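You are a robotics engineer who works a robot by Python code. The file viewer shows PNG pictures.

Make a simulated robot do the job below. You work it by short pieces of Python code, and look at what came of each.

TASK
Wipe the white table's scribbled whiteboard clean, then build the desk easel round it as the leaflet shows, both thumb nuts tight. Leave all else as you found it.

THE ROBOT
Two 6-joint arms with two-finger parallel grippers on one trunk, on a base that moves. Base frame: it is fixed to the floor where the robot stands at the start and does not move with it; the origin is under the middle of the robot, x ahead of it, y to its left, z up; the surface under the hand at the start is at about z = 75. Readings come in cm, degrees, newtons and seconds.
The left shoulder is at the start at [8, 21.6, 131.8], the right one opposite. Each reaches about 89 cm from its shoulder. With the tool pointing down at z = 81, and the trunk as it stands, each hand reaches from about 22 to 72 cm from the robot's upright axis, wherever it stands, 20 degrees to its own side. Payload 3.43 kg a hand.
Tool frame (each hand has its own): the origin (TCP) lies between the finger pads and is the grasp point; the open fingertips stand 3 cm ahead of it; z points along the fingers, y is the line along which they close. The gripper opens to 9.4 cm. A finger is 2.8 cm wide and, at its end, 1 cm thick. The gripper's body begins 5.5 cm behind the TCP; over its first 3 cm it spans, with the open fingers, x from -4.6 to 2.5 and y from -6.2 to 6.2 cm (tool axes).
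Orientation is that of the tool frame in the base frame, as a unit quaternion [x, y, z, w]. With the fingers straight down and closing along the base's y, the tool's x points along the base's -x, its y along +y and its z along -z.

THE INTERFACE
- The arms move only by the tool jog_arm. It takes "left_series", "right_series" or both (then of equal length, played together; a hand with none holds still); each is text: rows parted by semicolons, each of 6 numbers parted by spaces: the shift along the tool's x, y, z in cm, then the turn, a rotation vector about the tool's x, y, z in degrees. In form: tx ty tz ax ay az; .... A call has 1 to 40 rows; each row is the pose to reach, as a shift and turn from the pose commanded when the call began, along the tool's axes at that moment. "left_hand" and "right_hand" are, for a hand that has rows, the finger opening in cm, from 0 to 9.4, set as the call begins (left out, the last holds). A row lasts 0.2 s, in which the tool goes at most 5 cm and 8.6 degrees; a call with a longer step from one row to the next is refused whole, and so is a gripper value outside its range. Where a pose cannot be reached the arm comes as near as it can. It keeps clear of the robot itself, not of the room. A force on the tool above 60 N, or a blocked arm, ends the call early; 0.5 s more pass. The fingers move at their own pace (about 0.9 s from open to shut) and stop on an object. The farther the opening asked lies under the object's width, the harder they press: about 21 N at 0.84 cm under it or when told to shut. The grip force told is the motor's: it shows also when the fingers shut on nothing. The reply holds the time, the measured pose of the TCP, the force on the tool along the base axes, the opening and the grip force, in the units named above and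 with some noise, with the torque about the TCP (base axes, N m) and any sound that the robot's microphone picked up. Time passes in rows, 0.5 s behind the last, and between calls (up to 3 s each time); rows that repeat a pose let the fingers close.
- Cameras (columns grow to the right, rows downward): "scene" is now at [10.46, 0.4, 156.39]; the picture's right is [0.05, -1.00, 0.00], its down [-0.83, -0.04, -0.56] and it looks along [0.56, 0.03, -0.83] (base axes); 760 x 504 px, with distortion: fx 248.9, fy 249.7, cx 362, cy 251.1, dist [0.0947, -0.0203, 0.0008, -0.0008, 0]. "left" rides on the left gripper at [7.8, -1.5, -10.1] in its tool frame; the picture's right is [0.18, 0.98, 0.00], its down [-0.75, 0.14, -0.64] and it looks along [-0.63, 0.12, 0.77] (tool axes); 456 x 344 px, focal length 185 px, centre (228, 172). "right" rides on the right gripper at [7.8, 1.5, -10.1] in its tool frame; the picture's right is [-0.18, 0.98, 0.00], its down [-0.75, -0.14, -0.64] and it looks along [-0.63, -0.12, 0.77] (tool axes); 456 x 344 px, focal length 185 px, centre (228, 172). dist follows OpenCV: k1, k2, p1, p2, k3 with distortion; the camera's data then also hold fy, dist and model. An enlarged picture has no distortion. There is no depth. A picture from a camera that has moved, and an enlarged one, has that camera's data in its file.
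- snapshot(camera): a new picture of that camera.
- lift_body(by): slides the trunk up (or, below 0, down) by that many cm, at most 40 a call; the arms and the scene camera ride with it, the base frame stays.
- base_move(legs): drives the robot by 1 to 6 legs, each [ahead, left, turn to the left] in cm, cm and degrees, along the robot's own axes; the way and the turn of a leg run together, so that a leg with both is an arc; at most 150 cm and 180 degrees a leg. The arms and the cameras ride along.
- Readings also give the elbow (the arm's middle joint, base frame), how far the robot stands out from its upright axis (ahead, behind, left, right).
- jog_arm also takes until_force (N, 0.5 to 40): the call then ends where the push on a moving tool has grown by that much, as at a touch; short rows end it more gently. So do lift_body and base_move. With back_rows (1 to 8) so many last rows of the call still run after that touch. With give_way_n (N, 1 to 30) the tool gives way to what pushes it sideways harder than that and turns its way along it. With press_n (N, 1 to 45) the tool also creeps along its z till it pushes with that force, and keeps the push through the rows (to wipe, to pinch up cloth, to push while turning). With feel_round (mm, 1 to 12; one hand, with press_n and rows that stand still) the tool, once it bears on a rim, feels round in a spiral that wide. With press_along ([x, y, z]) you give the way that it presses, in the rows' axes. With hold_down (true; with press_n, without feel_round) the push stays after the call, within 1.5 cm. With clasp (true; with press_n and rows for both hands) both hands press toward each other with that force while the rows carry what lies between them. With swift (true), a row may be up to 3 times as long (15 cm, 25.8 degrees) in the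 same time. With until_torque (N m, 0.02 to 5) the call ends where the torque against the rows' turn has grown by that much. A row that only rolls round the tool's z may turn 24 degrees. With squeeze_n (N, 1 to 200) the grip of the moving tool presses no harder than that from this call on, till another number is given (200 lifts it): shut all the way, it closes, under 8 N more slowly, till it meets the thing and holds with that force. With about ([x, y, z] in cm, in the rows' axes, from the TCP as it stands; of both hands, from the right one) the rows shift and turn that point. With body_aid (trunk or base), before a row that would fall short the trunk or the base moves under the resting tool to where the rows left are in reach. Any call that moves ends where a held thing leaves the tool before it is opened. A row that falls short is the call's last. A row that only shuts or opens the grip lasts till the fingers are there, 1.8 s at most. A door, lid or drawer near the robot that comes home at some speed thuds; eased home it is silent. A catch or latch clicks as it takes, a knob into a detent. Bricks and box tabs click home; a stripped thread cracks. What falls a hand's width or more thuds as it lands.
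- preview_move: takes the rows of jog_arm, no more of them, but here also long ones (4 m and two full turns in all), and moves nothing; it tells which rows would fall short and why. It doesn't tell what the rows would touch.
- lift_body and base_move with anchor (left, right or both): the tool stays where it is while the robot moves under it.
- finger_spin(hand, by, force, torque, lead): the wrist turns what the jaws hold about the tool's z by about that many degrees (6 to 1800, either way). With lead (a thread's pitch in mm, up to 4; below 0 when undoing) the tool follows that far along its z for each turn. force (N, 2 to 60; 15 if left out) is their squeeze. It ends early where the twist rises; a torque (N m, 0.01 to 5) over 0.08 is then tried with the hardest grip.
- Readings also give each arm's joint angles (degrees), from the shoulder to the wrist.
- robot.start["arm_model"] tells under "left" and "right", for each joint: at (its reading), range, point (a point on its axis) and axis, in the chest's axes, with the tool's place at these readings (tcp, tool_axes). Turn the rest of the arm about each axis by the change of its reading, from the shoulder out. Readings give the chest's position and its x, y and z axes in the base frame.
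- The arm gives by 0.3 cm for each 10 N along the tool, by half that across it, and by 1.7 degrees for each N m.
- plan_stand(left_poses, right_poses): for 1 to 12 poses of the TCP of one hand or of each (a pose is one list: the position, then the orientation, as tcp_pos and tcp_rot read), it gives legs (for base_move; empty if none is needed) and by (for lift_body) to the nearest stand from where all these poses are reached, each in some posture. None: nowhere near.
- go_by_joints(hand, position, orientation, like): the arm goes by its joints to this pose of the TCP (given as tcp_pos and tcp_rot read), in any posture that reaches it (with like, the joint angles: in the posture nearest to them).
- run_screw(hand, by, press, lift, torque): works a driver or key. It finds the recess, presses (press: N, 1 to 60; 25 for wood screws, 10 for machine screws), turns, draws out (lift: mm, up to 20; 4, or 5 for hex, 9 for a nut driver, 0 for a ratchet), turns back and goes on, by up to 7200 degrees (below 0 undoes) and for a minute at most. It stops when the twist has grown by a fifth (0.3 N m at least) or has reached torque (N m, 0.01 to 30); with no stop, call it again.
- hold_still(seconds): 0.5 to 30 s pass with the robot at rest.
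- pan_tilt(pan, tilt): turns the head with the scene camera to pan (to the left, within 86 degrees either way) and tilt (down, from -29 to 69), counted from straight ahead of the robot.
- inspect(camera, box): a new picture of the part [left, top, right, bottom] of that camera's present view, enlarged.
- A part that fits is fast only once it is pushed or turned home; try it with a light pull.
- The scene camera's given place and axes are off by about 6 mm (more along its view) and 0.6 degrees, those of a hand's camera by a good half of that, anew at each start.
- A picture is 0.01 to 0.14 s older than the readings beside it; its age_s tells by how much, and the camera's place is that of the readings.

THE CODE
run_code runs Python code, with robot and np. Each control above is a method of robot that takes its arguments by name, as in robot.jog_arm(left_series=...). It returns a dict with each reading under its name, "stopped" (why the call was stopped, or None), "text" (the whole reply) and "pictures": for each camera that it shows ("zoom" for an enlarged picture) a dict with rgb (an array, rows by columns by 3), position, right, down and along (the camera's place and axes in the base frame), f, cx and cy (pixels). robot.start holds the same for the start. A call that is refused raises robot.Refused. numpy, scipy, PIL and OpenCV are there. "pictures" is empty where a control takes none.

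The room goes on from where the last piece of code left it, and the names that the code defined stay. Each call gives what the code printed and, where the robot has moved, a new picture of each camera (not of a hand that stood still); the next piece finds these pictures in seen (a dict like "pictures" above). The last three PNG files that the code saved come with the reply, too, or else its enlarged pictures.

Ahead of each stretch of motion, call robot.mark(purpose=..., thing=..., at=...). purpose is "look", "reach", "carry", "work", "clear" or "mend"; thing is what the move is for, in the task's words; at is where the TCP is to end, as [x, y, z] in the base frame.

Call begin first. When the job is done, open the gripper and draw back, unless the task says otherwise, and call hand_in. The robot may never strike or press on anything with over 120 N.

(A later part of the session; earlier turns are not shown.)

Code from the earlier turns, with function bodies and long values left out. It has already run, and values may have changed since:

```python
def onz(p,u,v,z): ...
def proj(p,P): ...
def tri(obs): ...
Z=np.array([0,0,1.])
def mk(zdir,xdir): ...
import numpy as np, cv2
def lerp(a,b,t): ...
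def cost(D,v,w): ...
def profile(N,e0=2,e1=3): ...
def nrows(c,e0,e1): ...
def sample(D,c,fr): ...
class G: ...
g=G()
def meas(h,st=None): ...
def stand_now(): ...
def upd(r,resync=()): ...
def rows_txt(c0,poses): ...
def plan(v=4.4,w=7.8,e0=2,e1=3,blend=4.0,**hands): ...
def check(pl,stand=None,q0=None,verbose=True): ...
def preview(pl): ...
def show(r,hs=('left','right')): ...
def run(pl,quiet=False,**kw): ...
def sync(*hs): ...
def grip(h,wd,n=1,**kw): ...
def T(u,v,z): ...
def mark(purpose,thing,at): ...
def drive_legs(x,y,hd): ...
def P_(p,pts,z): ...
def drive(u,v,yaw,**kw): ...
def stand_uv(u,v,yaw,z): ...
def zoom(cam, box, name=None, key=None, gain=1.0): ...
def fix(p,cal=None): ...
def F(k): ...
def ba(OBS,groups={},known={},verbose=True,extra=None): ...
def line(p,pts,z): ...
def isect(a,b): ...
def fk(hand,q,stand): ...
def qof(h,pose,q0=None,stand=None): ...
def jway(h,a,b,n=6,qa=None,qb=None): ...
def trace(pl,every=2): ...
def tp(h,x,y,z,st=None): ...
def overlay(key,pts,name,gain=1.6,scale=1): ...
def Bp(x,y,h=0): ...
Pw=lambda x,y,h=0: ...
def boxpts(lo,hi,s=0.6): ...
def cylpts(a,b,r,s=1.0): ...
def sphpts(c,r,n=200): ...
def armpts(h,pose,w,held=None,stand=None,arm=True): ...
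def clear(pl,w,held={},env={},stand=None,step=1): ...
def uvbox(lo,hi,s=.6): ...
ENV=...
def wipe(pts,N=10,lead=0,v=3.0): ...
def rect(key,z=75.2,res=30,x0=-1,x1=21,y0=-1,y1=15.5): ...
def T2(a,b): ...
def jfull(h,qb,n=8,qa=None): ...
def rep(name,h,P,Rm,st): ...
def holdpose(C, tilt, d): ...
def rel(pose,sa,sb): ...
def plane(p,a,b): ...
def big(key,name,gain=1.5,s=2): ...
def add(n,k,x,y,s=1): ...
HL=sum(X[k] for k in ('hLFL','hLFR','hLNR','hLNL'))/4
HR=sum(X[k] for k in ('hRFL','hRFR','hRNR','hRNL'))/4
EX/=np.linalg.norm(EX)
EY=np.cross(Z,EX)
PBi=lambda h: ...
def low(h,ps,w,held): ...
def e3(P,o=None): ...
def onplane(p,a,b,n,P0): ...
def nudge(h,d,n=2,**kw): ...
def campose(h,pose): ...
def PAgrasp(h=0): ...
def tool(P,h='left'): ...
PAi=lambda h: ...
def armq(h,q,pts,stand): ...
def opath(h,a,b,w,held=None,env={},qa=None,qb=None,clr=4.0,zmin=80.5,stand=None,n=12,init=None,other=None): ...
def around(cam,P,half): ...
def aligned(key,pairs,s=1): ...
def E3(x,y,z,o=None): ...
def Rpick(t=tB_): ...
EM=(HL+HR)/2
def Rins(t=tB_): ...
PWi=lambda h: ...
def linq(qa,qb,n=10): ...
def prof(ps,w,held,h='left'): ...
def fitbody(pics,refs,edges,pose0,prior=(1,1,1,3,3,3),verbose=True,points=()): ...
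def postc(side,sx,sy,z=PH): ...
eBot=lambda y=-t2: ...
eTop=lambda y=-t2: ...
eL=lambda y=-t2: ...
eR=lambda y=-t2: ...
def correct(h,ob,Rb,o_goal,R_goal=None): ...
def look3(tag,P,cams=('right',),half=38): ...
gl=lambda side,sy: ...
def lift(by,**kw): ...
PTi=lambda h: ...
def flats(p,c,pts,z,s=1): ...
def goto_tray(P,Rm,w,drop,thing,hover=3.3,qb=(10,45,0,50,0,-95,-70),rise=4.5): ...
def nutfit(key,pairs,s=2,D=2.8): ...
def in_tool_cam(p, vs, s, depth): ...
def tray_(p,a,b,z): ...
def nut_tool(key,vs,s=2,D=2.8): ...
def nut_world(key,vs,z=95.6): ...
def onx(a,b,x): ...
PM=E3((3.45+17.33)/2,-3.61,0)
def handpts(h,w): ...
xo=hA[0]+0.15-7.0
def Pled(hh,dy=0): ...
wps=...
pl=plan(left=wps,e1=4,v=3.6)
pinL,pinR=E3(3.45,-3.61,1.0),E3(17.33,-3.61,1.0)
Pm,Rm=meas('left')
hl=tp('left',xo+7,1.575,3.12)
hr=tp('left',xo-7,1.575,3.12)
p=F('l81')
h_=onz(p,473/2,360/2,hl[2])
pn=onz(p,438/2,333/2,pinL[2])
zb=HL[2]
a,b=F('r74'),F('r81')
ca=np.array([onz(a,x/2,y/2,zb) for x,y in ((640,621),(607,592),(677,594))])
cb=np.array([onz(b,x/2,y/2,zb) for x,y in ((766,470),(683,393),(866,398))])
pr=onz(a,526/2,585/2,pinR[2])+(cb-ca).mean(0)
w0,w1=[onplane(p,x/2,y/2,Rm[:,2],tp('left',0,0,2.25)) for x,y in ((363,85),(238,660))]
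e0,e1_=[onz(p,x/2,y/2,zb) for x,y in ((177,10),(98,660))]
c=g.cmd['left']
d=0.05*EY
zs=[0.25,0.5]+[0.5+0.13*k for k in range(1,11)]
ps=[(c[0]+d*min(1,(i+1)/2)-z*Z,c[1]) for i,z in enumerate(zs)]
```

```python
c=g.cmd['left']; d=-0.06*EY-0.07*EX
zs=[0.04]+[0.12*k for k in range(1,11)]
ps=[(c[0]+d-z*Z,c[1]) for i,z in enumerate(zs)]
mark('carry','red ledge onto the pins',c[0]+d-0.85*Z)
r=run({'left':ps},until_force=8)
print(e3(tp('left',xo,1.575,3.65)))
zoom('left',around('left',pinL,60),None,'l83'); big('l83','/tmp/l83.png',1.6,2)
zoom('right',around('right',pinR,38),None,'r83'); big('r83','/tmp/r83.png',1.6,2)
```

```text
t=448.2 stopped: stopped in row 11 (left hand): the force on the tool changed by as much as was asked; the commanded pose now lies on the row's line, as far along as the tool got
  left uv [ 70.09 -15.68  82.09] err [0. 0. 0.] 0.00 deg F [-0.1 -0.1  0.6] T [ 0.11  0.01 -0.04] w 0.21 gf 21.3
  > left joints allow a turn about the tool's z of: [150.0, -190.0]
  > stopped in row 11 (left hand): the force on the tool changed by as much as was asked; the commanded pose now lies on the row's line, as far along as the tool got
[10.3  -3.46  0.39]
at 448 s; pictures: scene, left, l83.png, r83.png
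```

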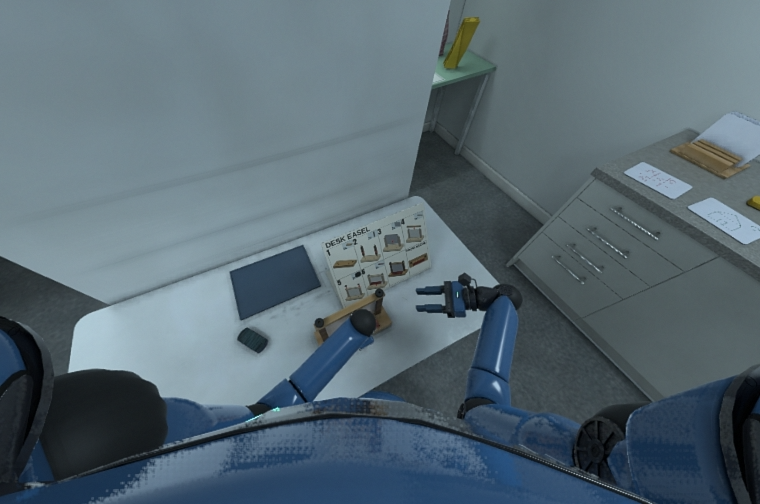

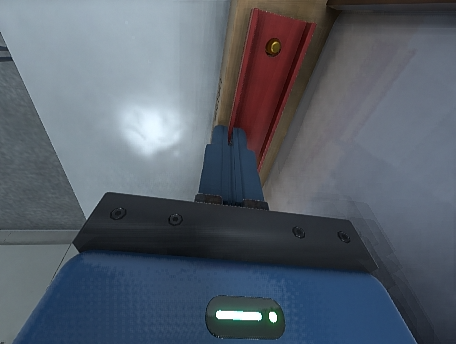

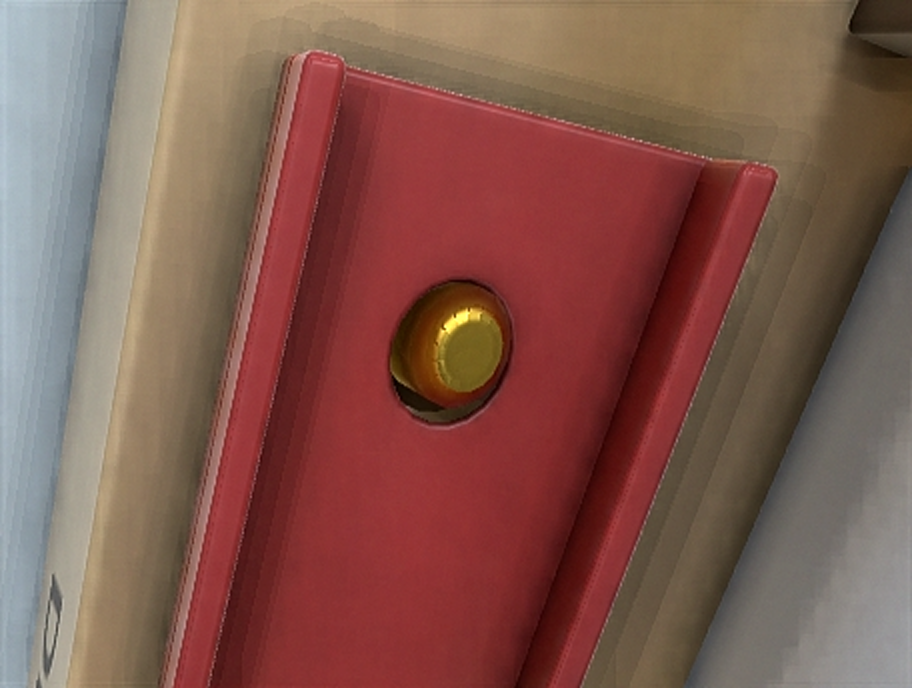

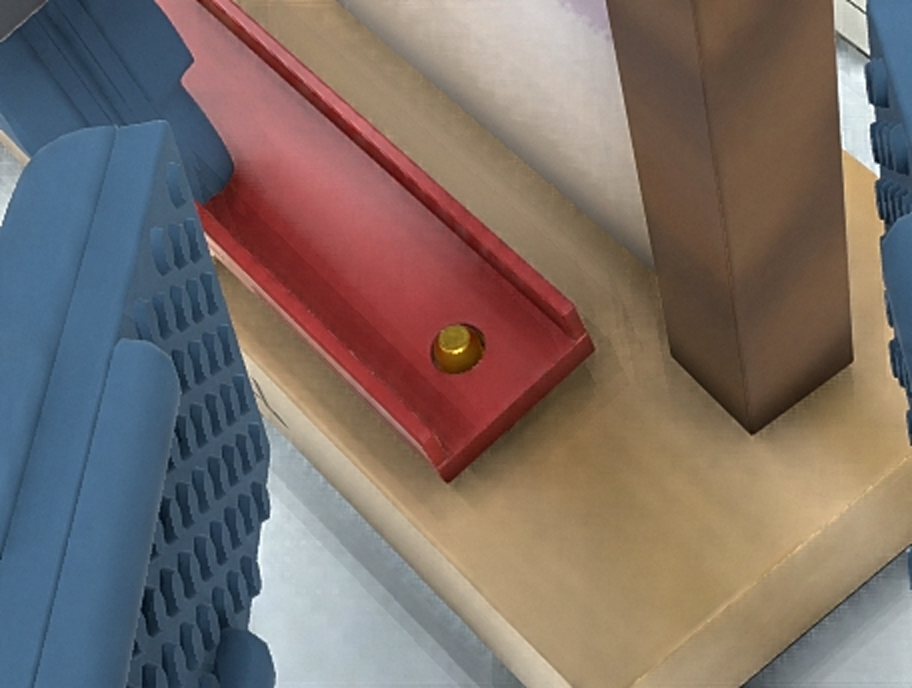

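```python
c=g.cmd['left']
ps=[c]*4+[(c[0]-z*Z,c[1]) for z in 0.12*np.arange(1,10)]
mark('work','red ledge onto the pins',c[0]-0.5*Z)
r=run({'left':ps},left_hand=1.7,until_force=8)
print(e3(tp('left',0,0.95,3.0)))
zoom('left',around('left',pinL,60),None,'l84'); big('l84','/tmp/l84.png',1.6,2)
zoom('right',around('right',pinR,38),None,'r84'); big('r84','/tmp/r84.png',1.6,2)
```

```text
t=451.1 stopped: stopped in row 10 (left hand): the force on the tool changed by as much as was asked; the commanded pose now lies on the row's line, as far along as the tool got
  left uv [ 70.05 -15.64  81.75] err [0. 0. 0.] 0.00 deg F [-0.8  0.5  2. ] T [-0.01  0.02 -0.03] w 1.7 gf 0.0
  > left joints allow a turn about the tool's z of: [150.0, -190.0]
  > stopped in row 10 (left hand): the force on the tool changed by as much as was asked; the commanded pose now lies on the row's line, as far along as the tool got
[10.2  -4.2   0.62]
at 451 s; pictures: scene, left, l84.png, r84.png
```

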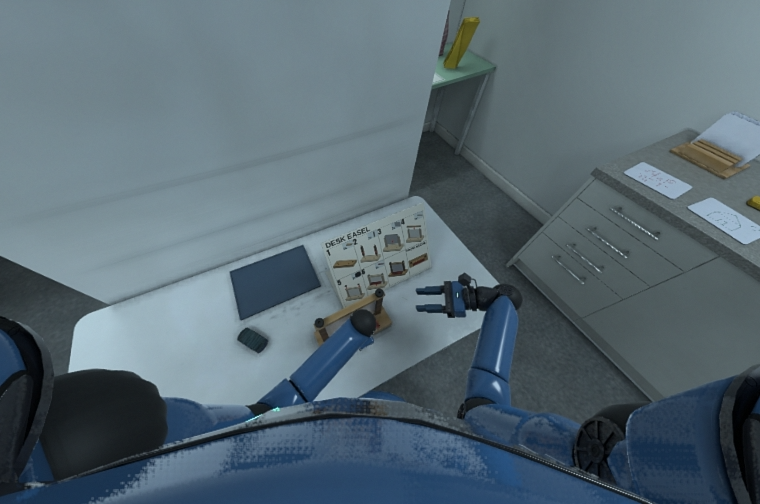

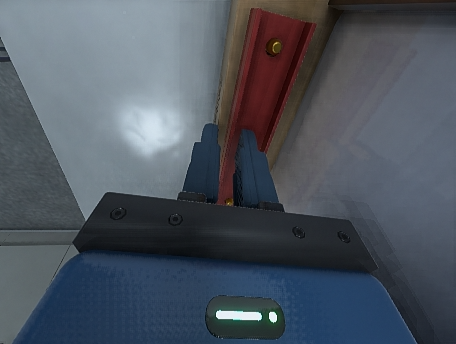

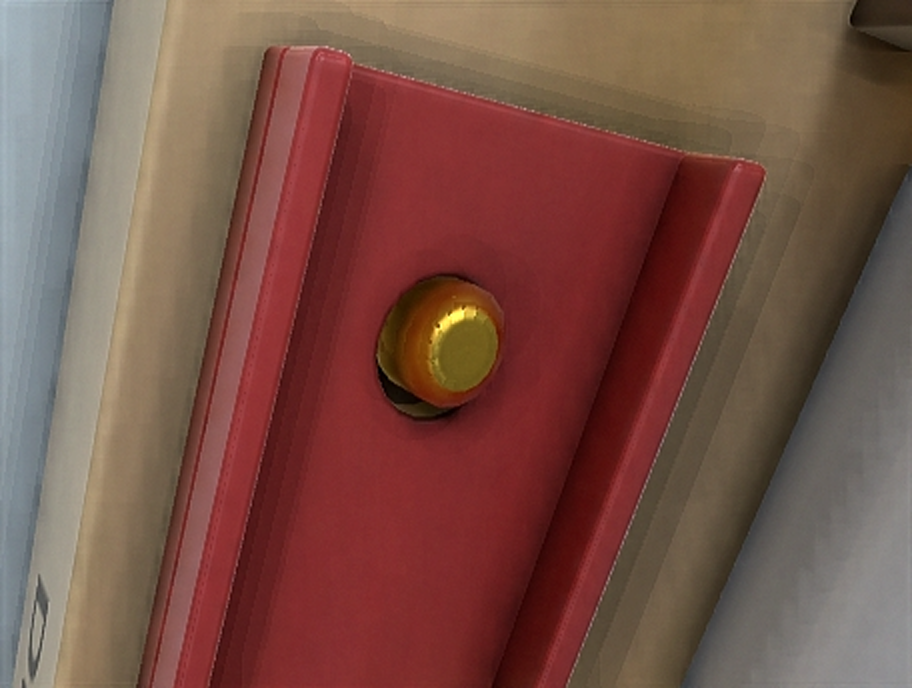

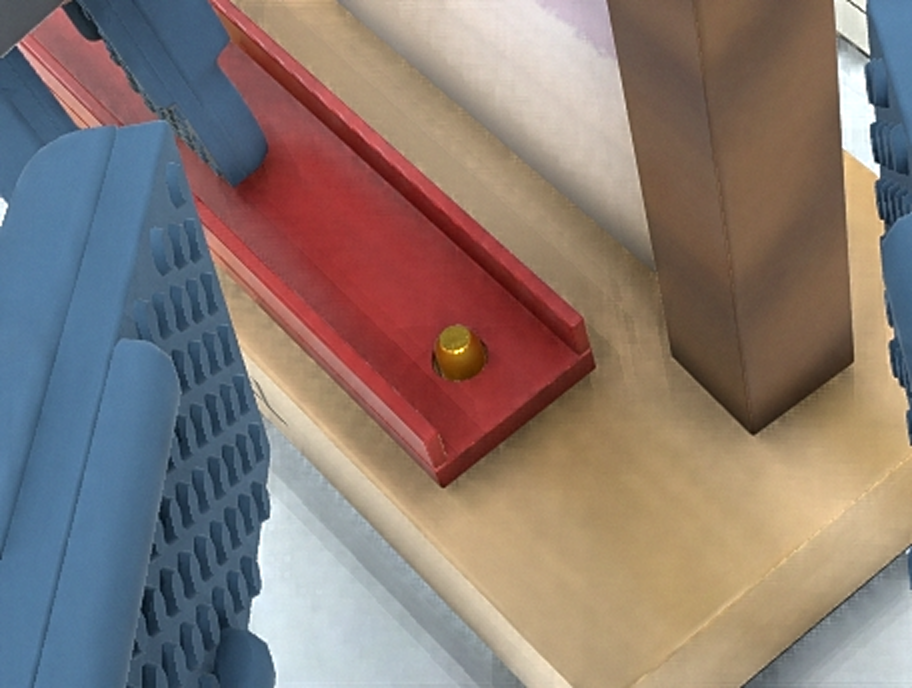

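```python
c=g.cmd['left']; up=(c[0]-2.6*c[1][:,2],c[1])
th3=np.radians(22); Rf=mk(-Z*np.cos(th3)+EY*np.sin(th3),-EX)
Pf=T(60,3,94)
pl=plan(left=[up+(1.5,),(T(63.5,-13,89),c[1],4),(Pf,Rf)],e1=3,v=4.0)
ENV['ledge']=np.array([PM+x*EX+y*EY+z*Z for x in np.linspace(-8.5,8.5,35) for y in (-1.55,1.75) for z in (0.5,1.4)])
check(pl); trace(pl); clear(pl,{'left':3.0,'right':4.4},{},ENV); preview(pl)
```

```text
left 10 rows; margin 14.9 at row 9; jump 6.9; elbow z min 109.2; end q [ -81.  -40.    0.  132.  -21. -100.   19.]
left (70,-16,83) (66,-14,87) (63,-9,90) (61,-2,92) (60,2,94)
clearance {'hands': (12.66, 1), 'left z': (79.66, 0), 'left base': (1.63, 0), 'left postB': (5.47, 0), 'left postA': (4.91, 0), 'left table': (4.95, 0), 'left panel': (1.39, 0), 'left bar': (0.95, 0), 'left nutR': (5.0, 0), 'left nutL': (5.17, 0), 'left ledge': (1.14, 0)}
left hand would fall short: row 7, 8, 9, 10 (row 7: the arm would meet the robot's body; short by 1.3 cm and 1.0 degrees; no clear posture reaches the last pose from here; it does with the base -10.0 cm ahead and 0.0 to the left; it does with the tool turned by [3.0, 15.0, 0.0] degrees about the base axes; with body_aid the robot looks for a place from which the rows are in reach)
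at 451 s; pictures: scene
```

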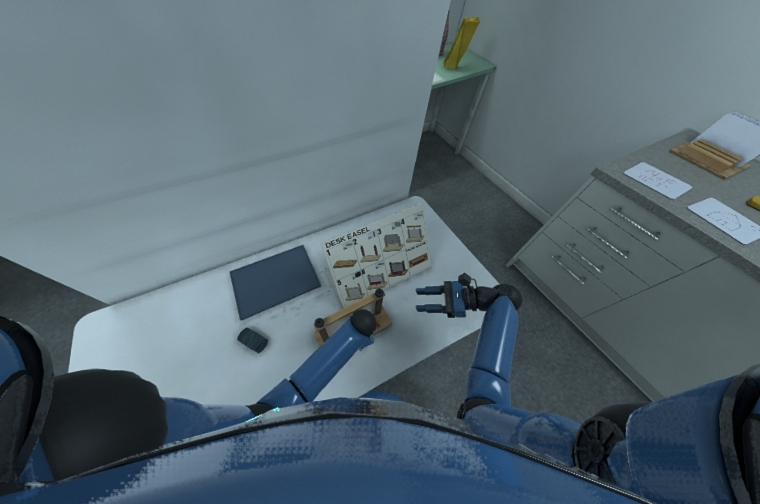

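```python
Pf=T(72,13,93); Rf=c[1]
pl=plan(left=[up+(1.5,),(T(65.5,-13,87.5),c[1],3),(T(65.5,0,90.5),c[1],6),(Pf,Rf)],e1=3,v=4.0)
check(pl); trace(pl); clear(pl,{'left':3.0,'right':4.4},{},ENV); preview(pl)
for i in range(0,len(pl['left']),2): clear({'left':pl['left'][i:i+1]},{'left':3.0},{},{k:ENV[k] for k in ('bar','nutL','ledge','eraser')})
```

```text
left 12 rows; margin 15.3 at row 11; jump 16.9; elbow z min 109.2; end q [ 26. -37.   0. 132.  -1. -87. -85.]
left (70,-16,83) (66,-13,87) (66,-6,89) (67,1,91) (70,8,92) (72,12,93)
clearance {'hands': (12.74, 0), 'left z': (79.7, 0), 'left base': (1.68, 0), 'left postB': (5.05, 6), 'left postA': (4.91, 0), 'left table': (4.98, 0), 'left panel': (1.4, 0), 'left bar': (0.95, 0), 'left nutR': (4.99, 0), 'left nutL': (3.94, 6), 'left ledge': (1.17, 0)}
left hand would fall short: row 11, 12 (row 11: the arm would meet the robot's body; short by 2.0 cm and 0.0 degrees; no clear posture reaches the last pose from here; it does with the base 7.1 cm ahead and 7.1 to the left; it does with the tool turned by [12.0, 8.0, 1.0] degrees about the base axes; with body_aid the robot looks for a place from which the rows are in reach)
clearance {'left z': (79.7, 0), 'left bar': (0.95, 0), 'left nutL': (5.18, 0), 'left ledge': (1.17, 0)}
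clearance {'left z': (83.72, 0), 'left bar': (4.03, 0), 'left nutL': (5.91, 0), 'left ledge': (4.84, 0)}
clearance {'left z': (85.82, 0), 'left bar': (4.89, 0), 'left nutL': (4.47, 0), 'left ledge': (7.05, 0)}
clearance {'left z': (87.42, 0), 'left bar': (4.58, 0), 'left nutL': (3.94, 0)}
clearance {'left z': (88.75, 0), 'left bar': (8.23, 0), 'left nutL': (8.03, 0)}
clearance {'left z': (89.55, 0)}
at 451 s; pictures: scene
```

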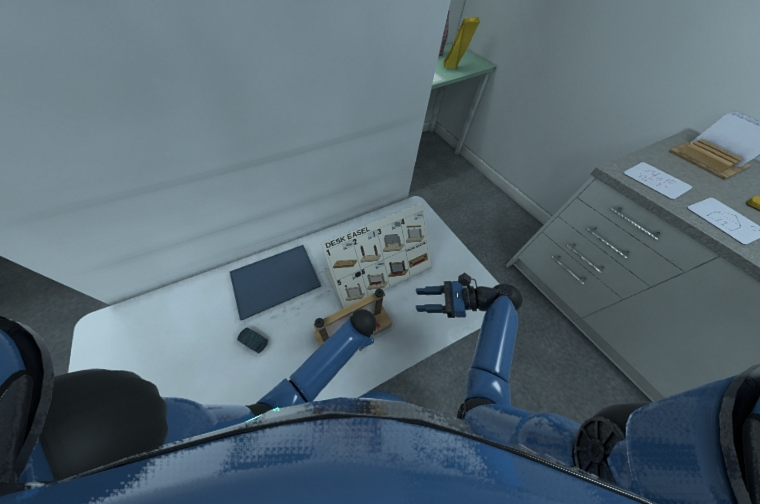

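```python
Pf=T(79,12,95); Rf=c[1]
pl=plan(left=[up+(1.5,),(T(65.5,-13,87.5),c[1],3),(T(66,1.5,92),c[1],6),(Pf,Rf)],e1=3,v=4.0)
check(pl); trace(pl); clear(pl,{'left':3.0,'right':4.4},{},ENV); preview(pl)
for i in range(2,len(pl['left']),1): clear({'left':pl['left'][i:i+1]},{'left':3.0},{},{k:ENV[k] for k in ('bar','nutL','postB')})
```

```text
left 13 rows; margin 16.1 at row 8; jump 14.2; elbow z min 109.2; end q [ 24. -24.   0. 129.  -1. -97. -84.]
left (70,-16,83) (66,-13,87) (66,-6,90) (67,1,92) (72,6,93) (77,10,95) (79,12,95)
clearance {'hands': (12.75, 0), 'left z': (79.7, 0), 'left base': (1.67, 0), 'left postB': (4.93, 6), 'left postA': (4.91, 0), 'left table': (4.98, 0), 'left panel': (1.4, 0), 'left bar': (0.95, 0), 'left nutR': (4.99, 0), 'left nutL': (3.88, 6), 'left ledge': (1.16, 0)}
left hand would fall short: row 12, 13 (row 12: the arm would meet the robot's body; short by 1.8 cm and 0.0 degrees; no clear posture reaches the last pose from here; it does with the base 7.1 cm ahead and 7.1 to the left; it does with the tool turned by [3.0, 15.0, 0.0] degrees about the base axes; with body_aid the robot looks for a place from which the rows are in reach)
clearance {'left z': (83.73, 0), 'left bar': (4.0, 0), 'left nutL': (5.91, 0), 'left postB': (5.68, 0)}
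clearance {'left z': (85.21, 0), 'left bar': (4.7, 0), 'left nutL': (4.67, 0), 'left postB': (5.13, 0)}
clearance {'left z': (86.32, 0), 'left bar': (4.81, 0), 'left nutL': (4.23, 0), 'left postB': (5.32, 0)}
clearance {'left z': (87.42, 0), 'left bar': (5.09, 0), 'left nutL': (4.14, 0), 'left postB': (5.24, 0)}
clearance {'left z': (88.47, 0), 'left bar': (5.0, 0), 'left nutL': (3.88, 0), 'left postB': (4.93, 0)}
clearance {'left z': (89.35, 0), 'left bar': (5.65, 0), 'left nutL': (4.91, 0), 'left postB': (5.89, 0)}
clearance {'left z': (90.05, 0), 'left bar': (7.37, 0), 'left nutL': (6.76, 0), 'left postB': (7.82, 0)}
clearance {'left z': (90.71, 0), 'left bar': (9.28, 0), 'left nutL': (8.86, 0), 'left postB': (9.96, 0)}
clearance {'left z': (91.21, 0)}
clearance {'left z': (91.54, 0)}
clearance {'left z': (91.71, 0)}
at 451 s; pictures: scene
```

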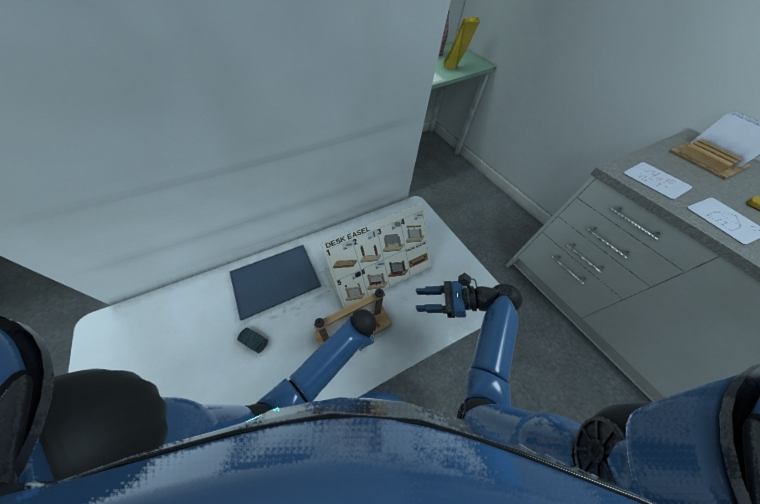

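```python
Pf=T(84,9,96)
pl=plan(left=[up+(1.5,),(T(65.5,-13,87.5),c[1],3),(T(66,3,92.5),c[1],6),(Pf,Rf)],e1=3,v=4.0)
check(pl); trace(pl); clear(pl,{'left':3.0,'right':4.4},{},ENV)
import io,contextlib
buf=io.StringIO()
with contextlib.redirect_stdout(buf): preview(pl)
print(buf.getvalue())
if 'every row is in reach' in buf.getvalue():
    mark('clear','red ledge',Pf)
    r=run(pl,left_hand=3.0)
    zoom('scene',around('scene',EM+8*Z,62),None,'s85'); big('s85','/tmp/s85.png',1.5,2)
    zoom('right',around('right',EM+8*Z,100),None,'r85'); big('r85','/tmp/r85.png',1.3,3)
```

```text
left 14 rows; margin 13.3 at row 13; jump 13.1; elbow z min 109.2; end q [  19.  -15.    0.  124.   -2. -102.  -78.]
left (70,-16,83) (66,-13,87) (66,-6,90) (67,1,92) (72,5,94) (79,7,95) (83,9,96)
clearance {'hands': (12.75, 0), 'left z': (79.68, 0), 'left base': (1.66, 0), 'left postB': (5.15, 3), 'left postA': (4.91, 0), 'left table': (4.97, 0), 'left panel': (1.39, 0), 'left bar': (0.95, 0), 'left nutR': (5.0, 0), 'left nutL': (4.23, 6), 'left ledge': (1.15, 0)}
every row is in reach

t=454.2 stopped: None
  left uv [84.26  9.03 95.98] err [ 0.26 -0.02 -0.02] 0.11 deg F [-0.4 -0.4 -0.6] T [-0.02 -0.03  0.01] w 2.98 gf 0.0
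  > left joints allow a turn about the tool's z of: [90.0, -250.0]
at 454 s; pictures: scene, left, s85.png, r85.png
```

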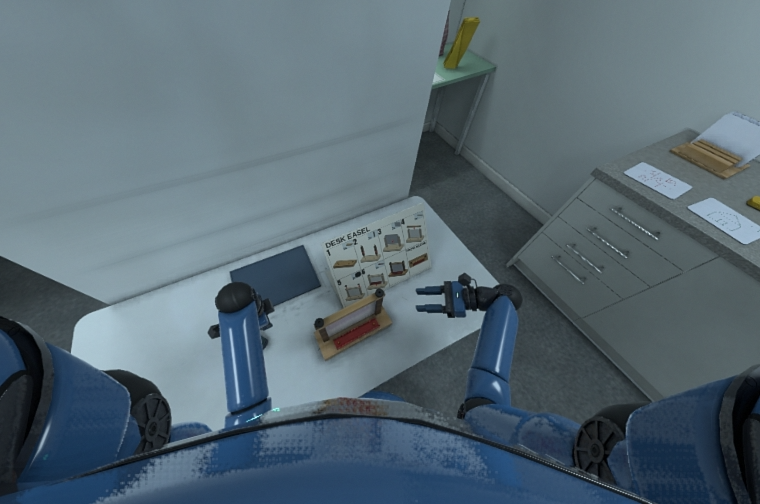

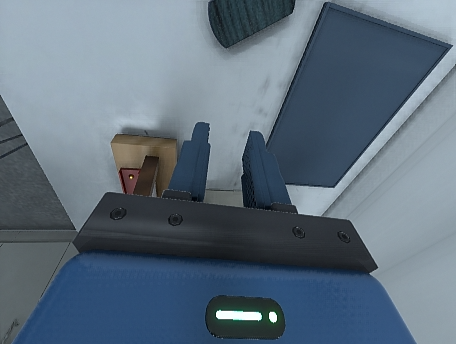

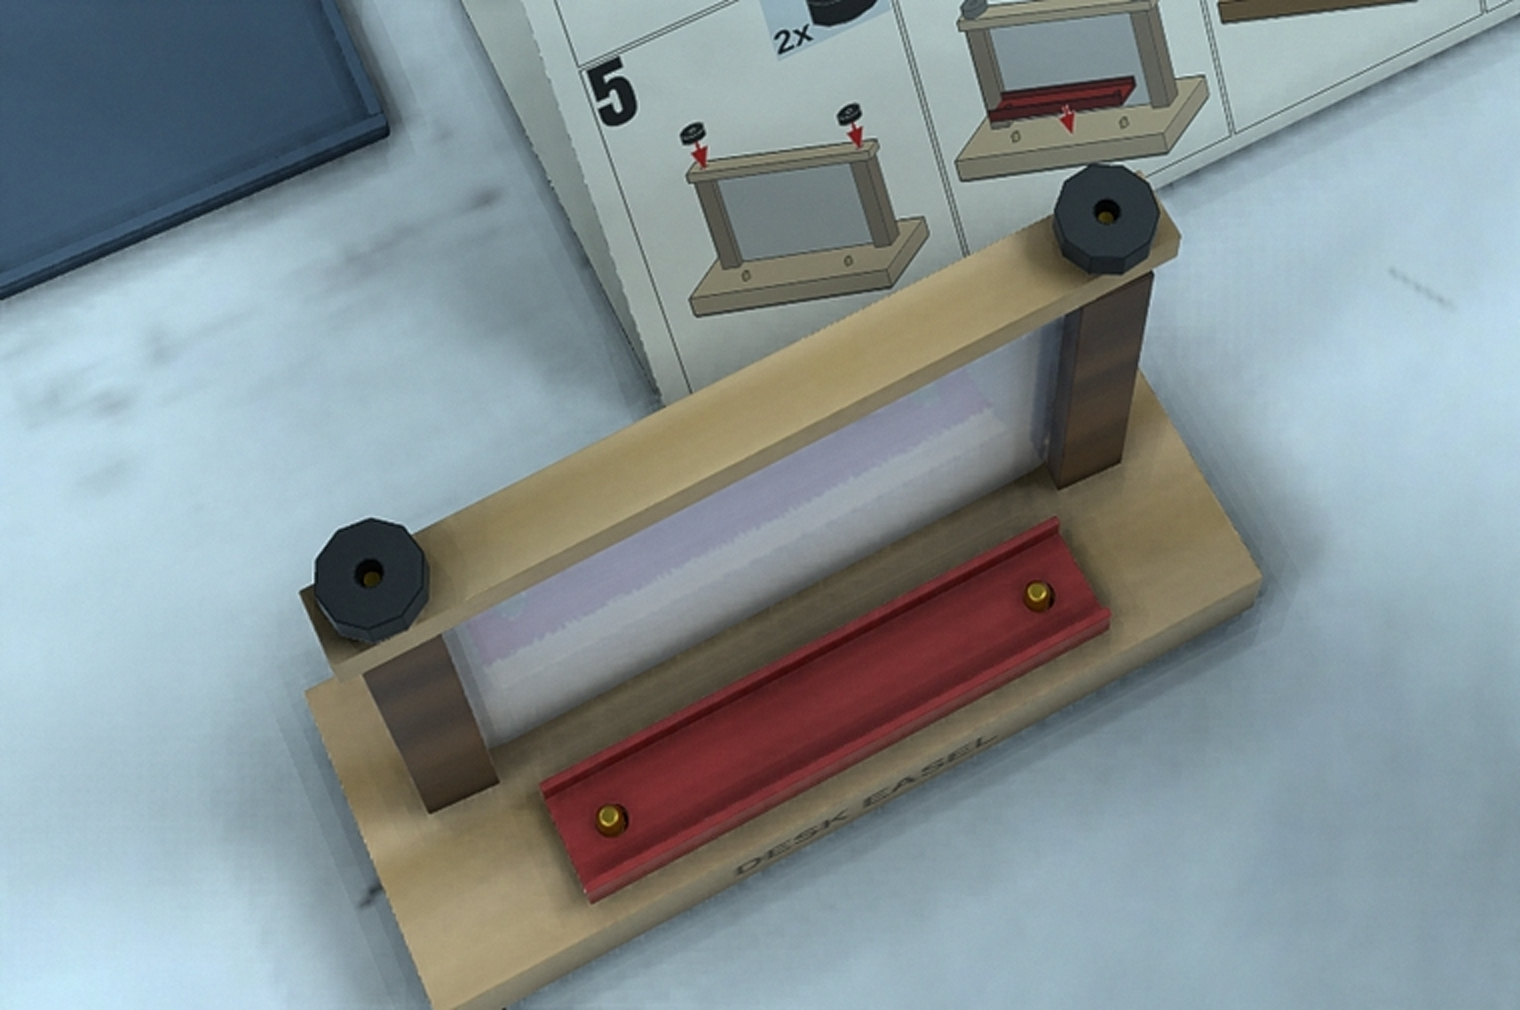

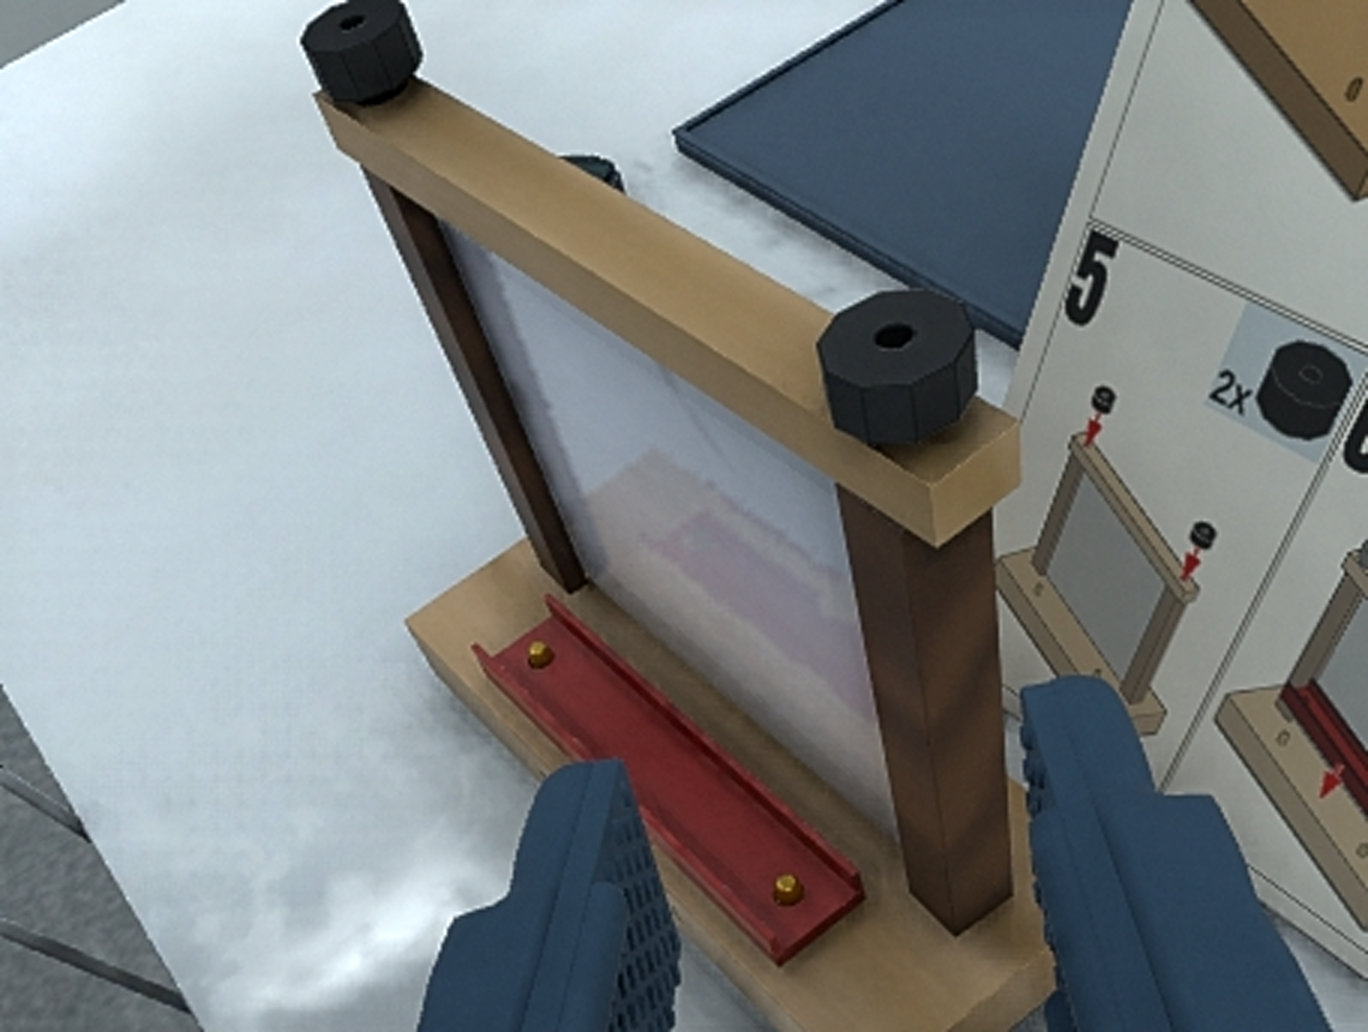

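```python
zoom('right',around('right',HL+16.2*Z,22),None,'r86'); big('r86','/tmp/r86.png',1.8,2)
zoom('right',around('right',HR+16.2*Z,28),None,'r87'); big('r87','/tmp/r87.png',1.8,2)
a,b=F('s85'),F('r85')
for nm,p1,p2 in (('left nut top',(369,573),(352,22)),('right nut top',(1106,211),(894,335)),('bar top front left',(331,660),(314,94)),('bar top front right',(1180,235),(933,487)),('ledge front L top',(588,886),(474,647)),('ledge back R top',(1057,519),(860,875))):
    P,res=tri([(a,p1[0]/2,p1[1]/2),(b,p2[0]/3,p2[1]/3)]); print(nm,e3(P),res)
```

```text
left nut top [ 0.    0.02 17.36] [0.09, 0.09]
right nut top [20.74  0.05 17.43] [0.1, 0.1]
bar top front left [-1.66 -1.1  15.87] [0.0, 0.0]
bar top front right [22.58 -0.86 15.84] [0.1, 0.1]
ledge front L top [ 2.06 -5.28  1.58] [0.03, 0.03]
ledge back R top [18.89 -2.04  1.43] [0.08, 0.08]
at 454 s; pictures: r86.png, r87.png
```

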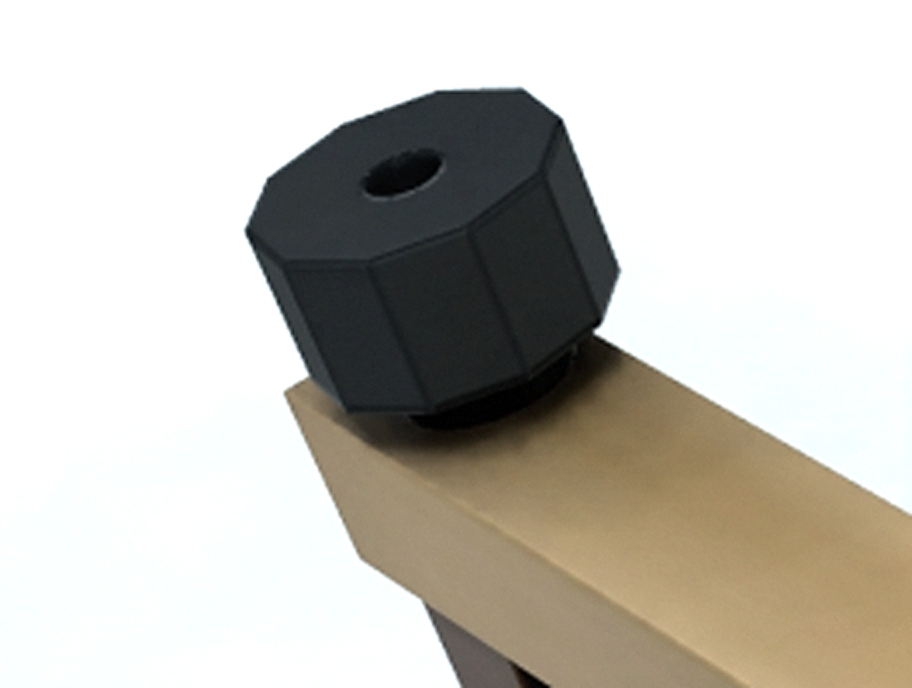

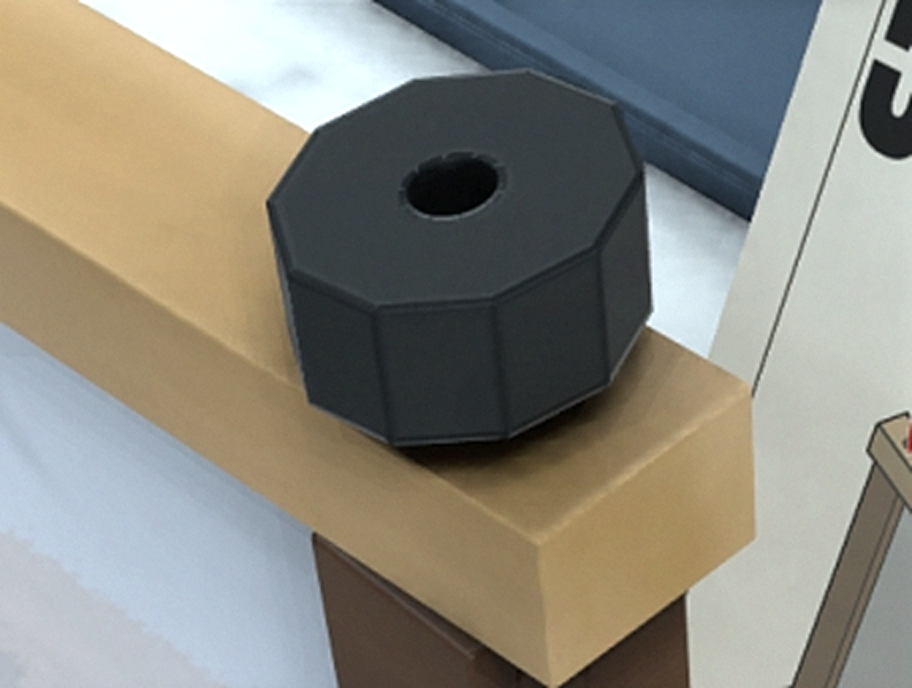

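Request:
hand_in()

```text
Handed in.
```

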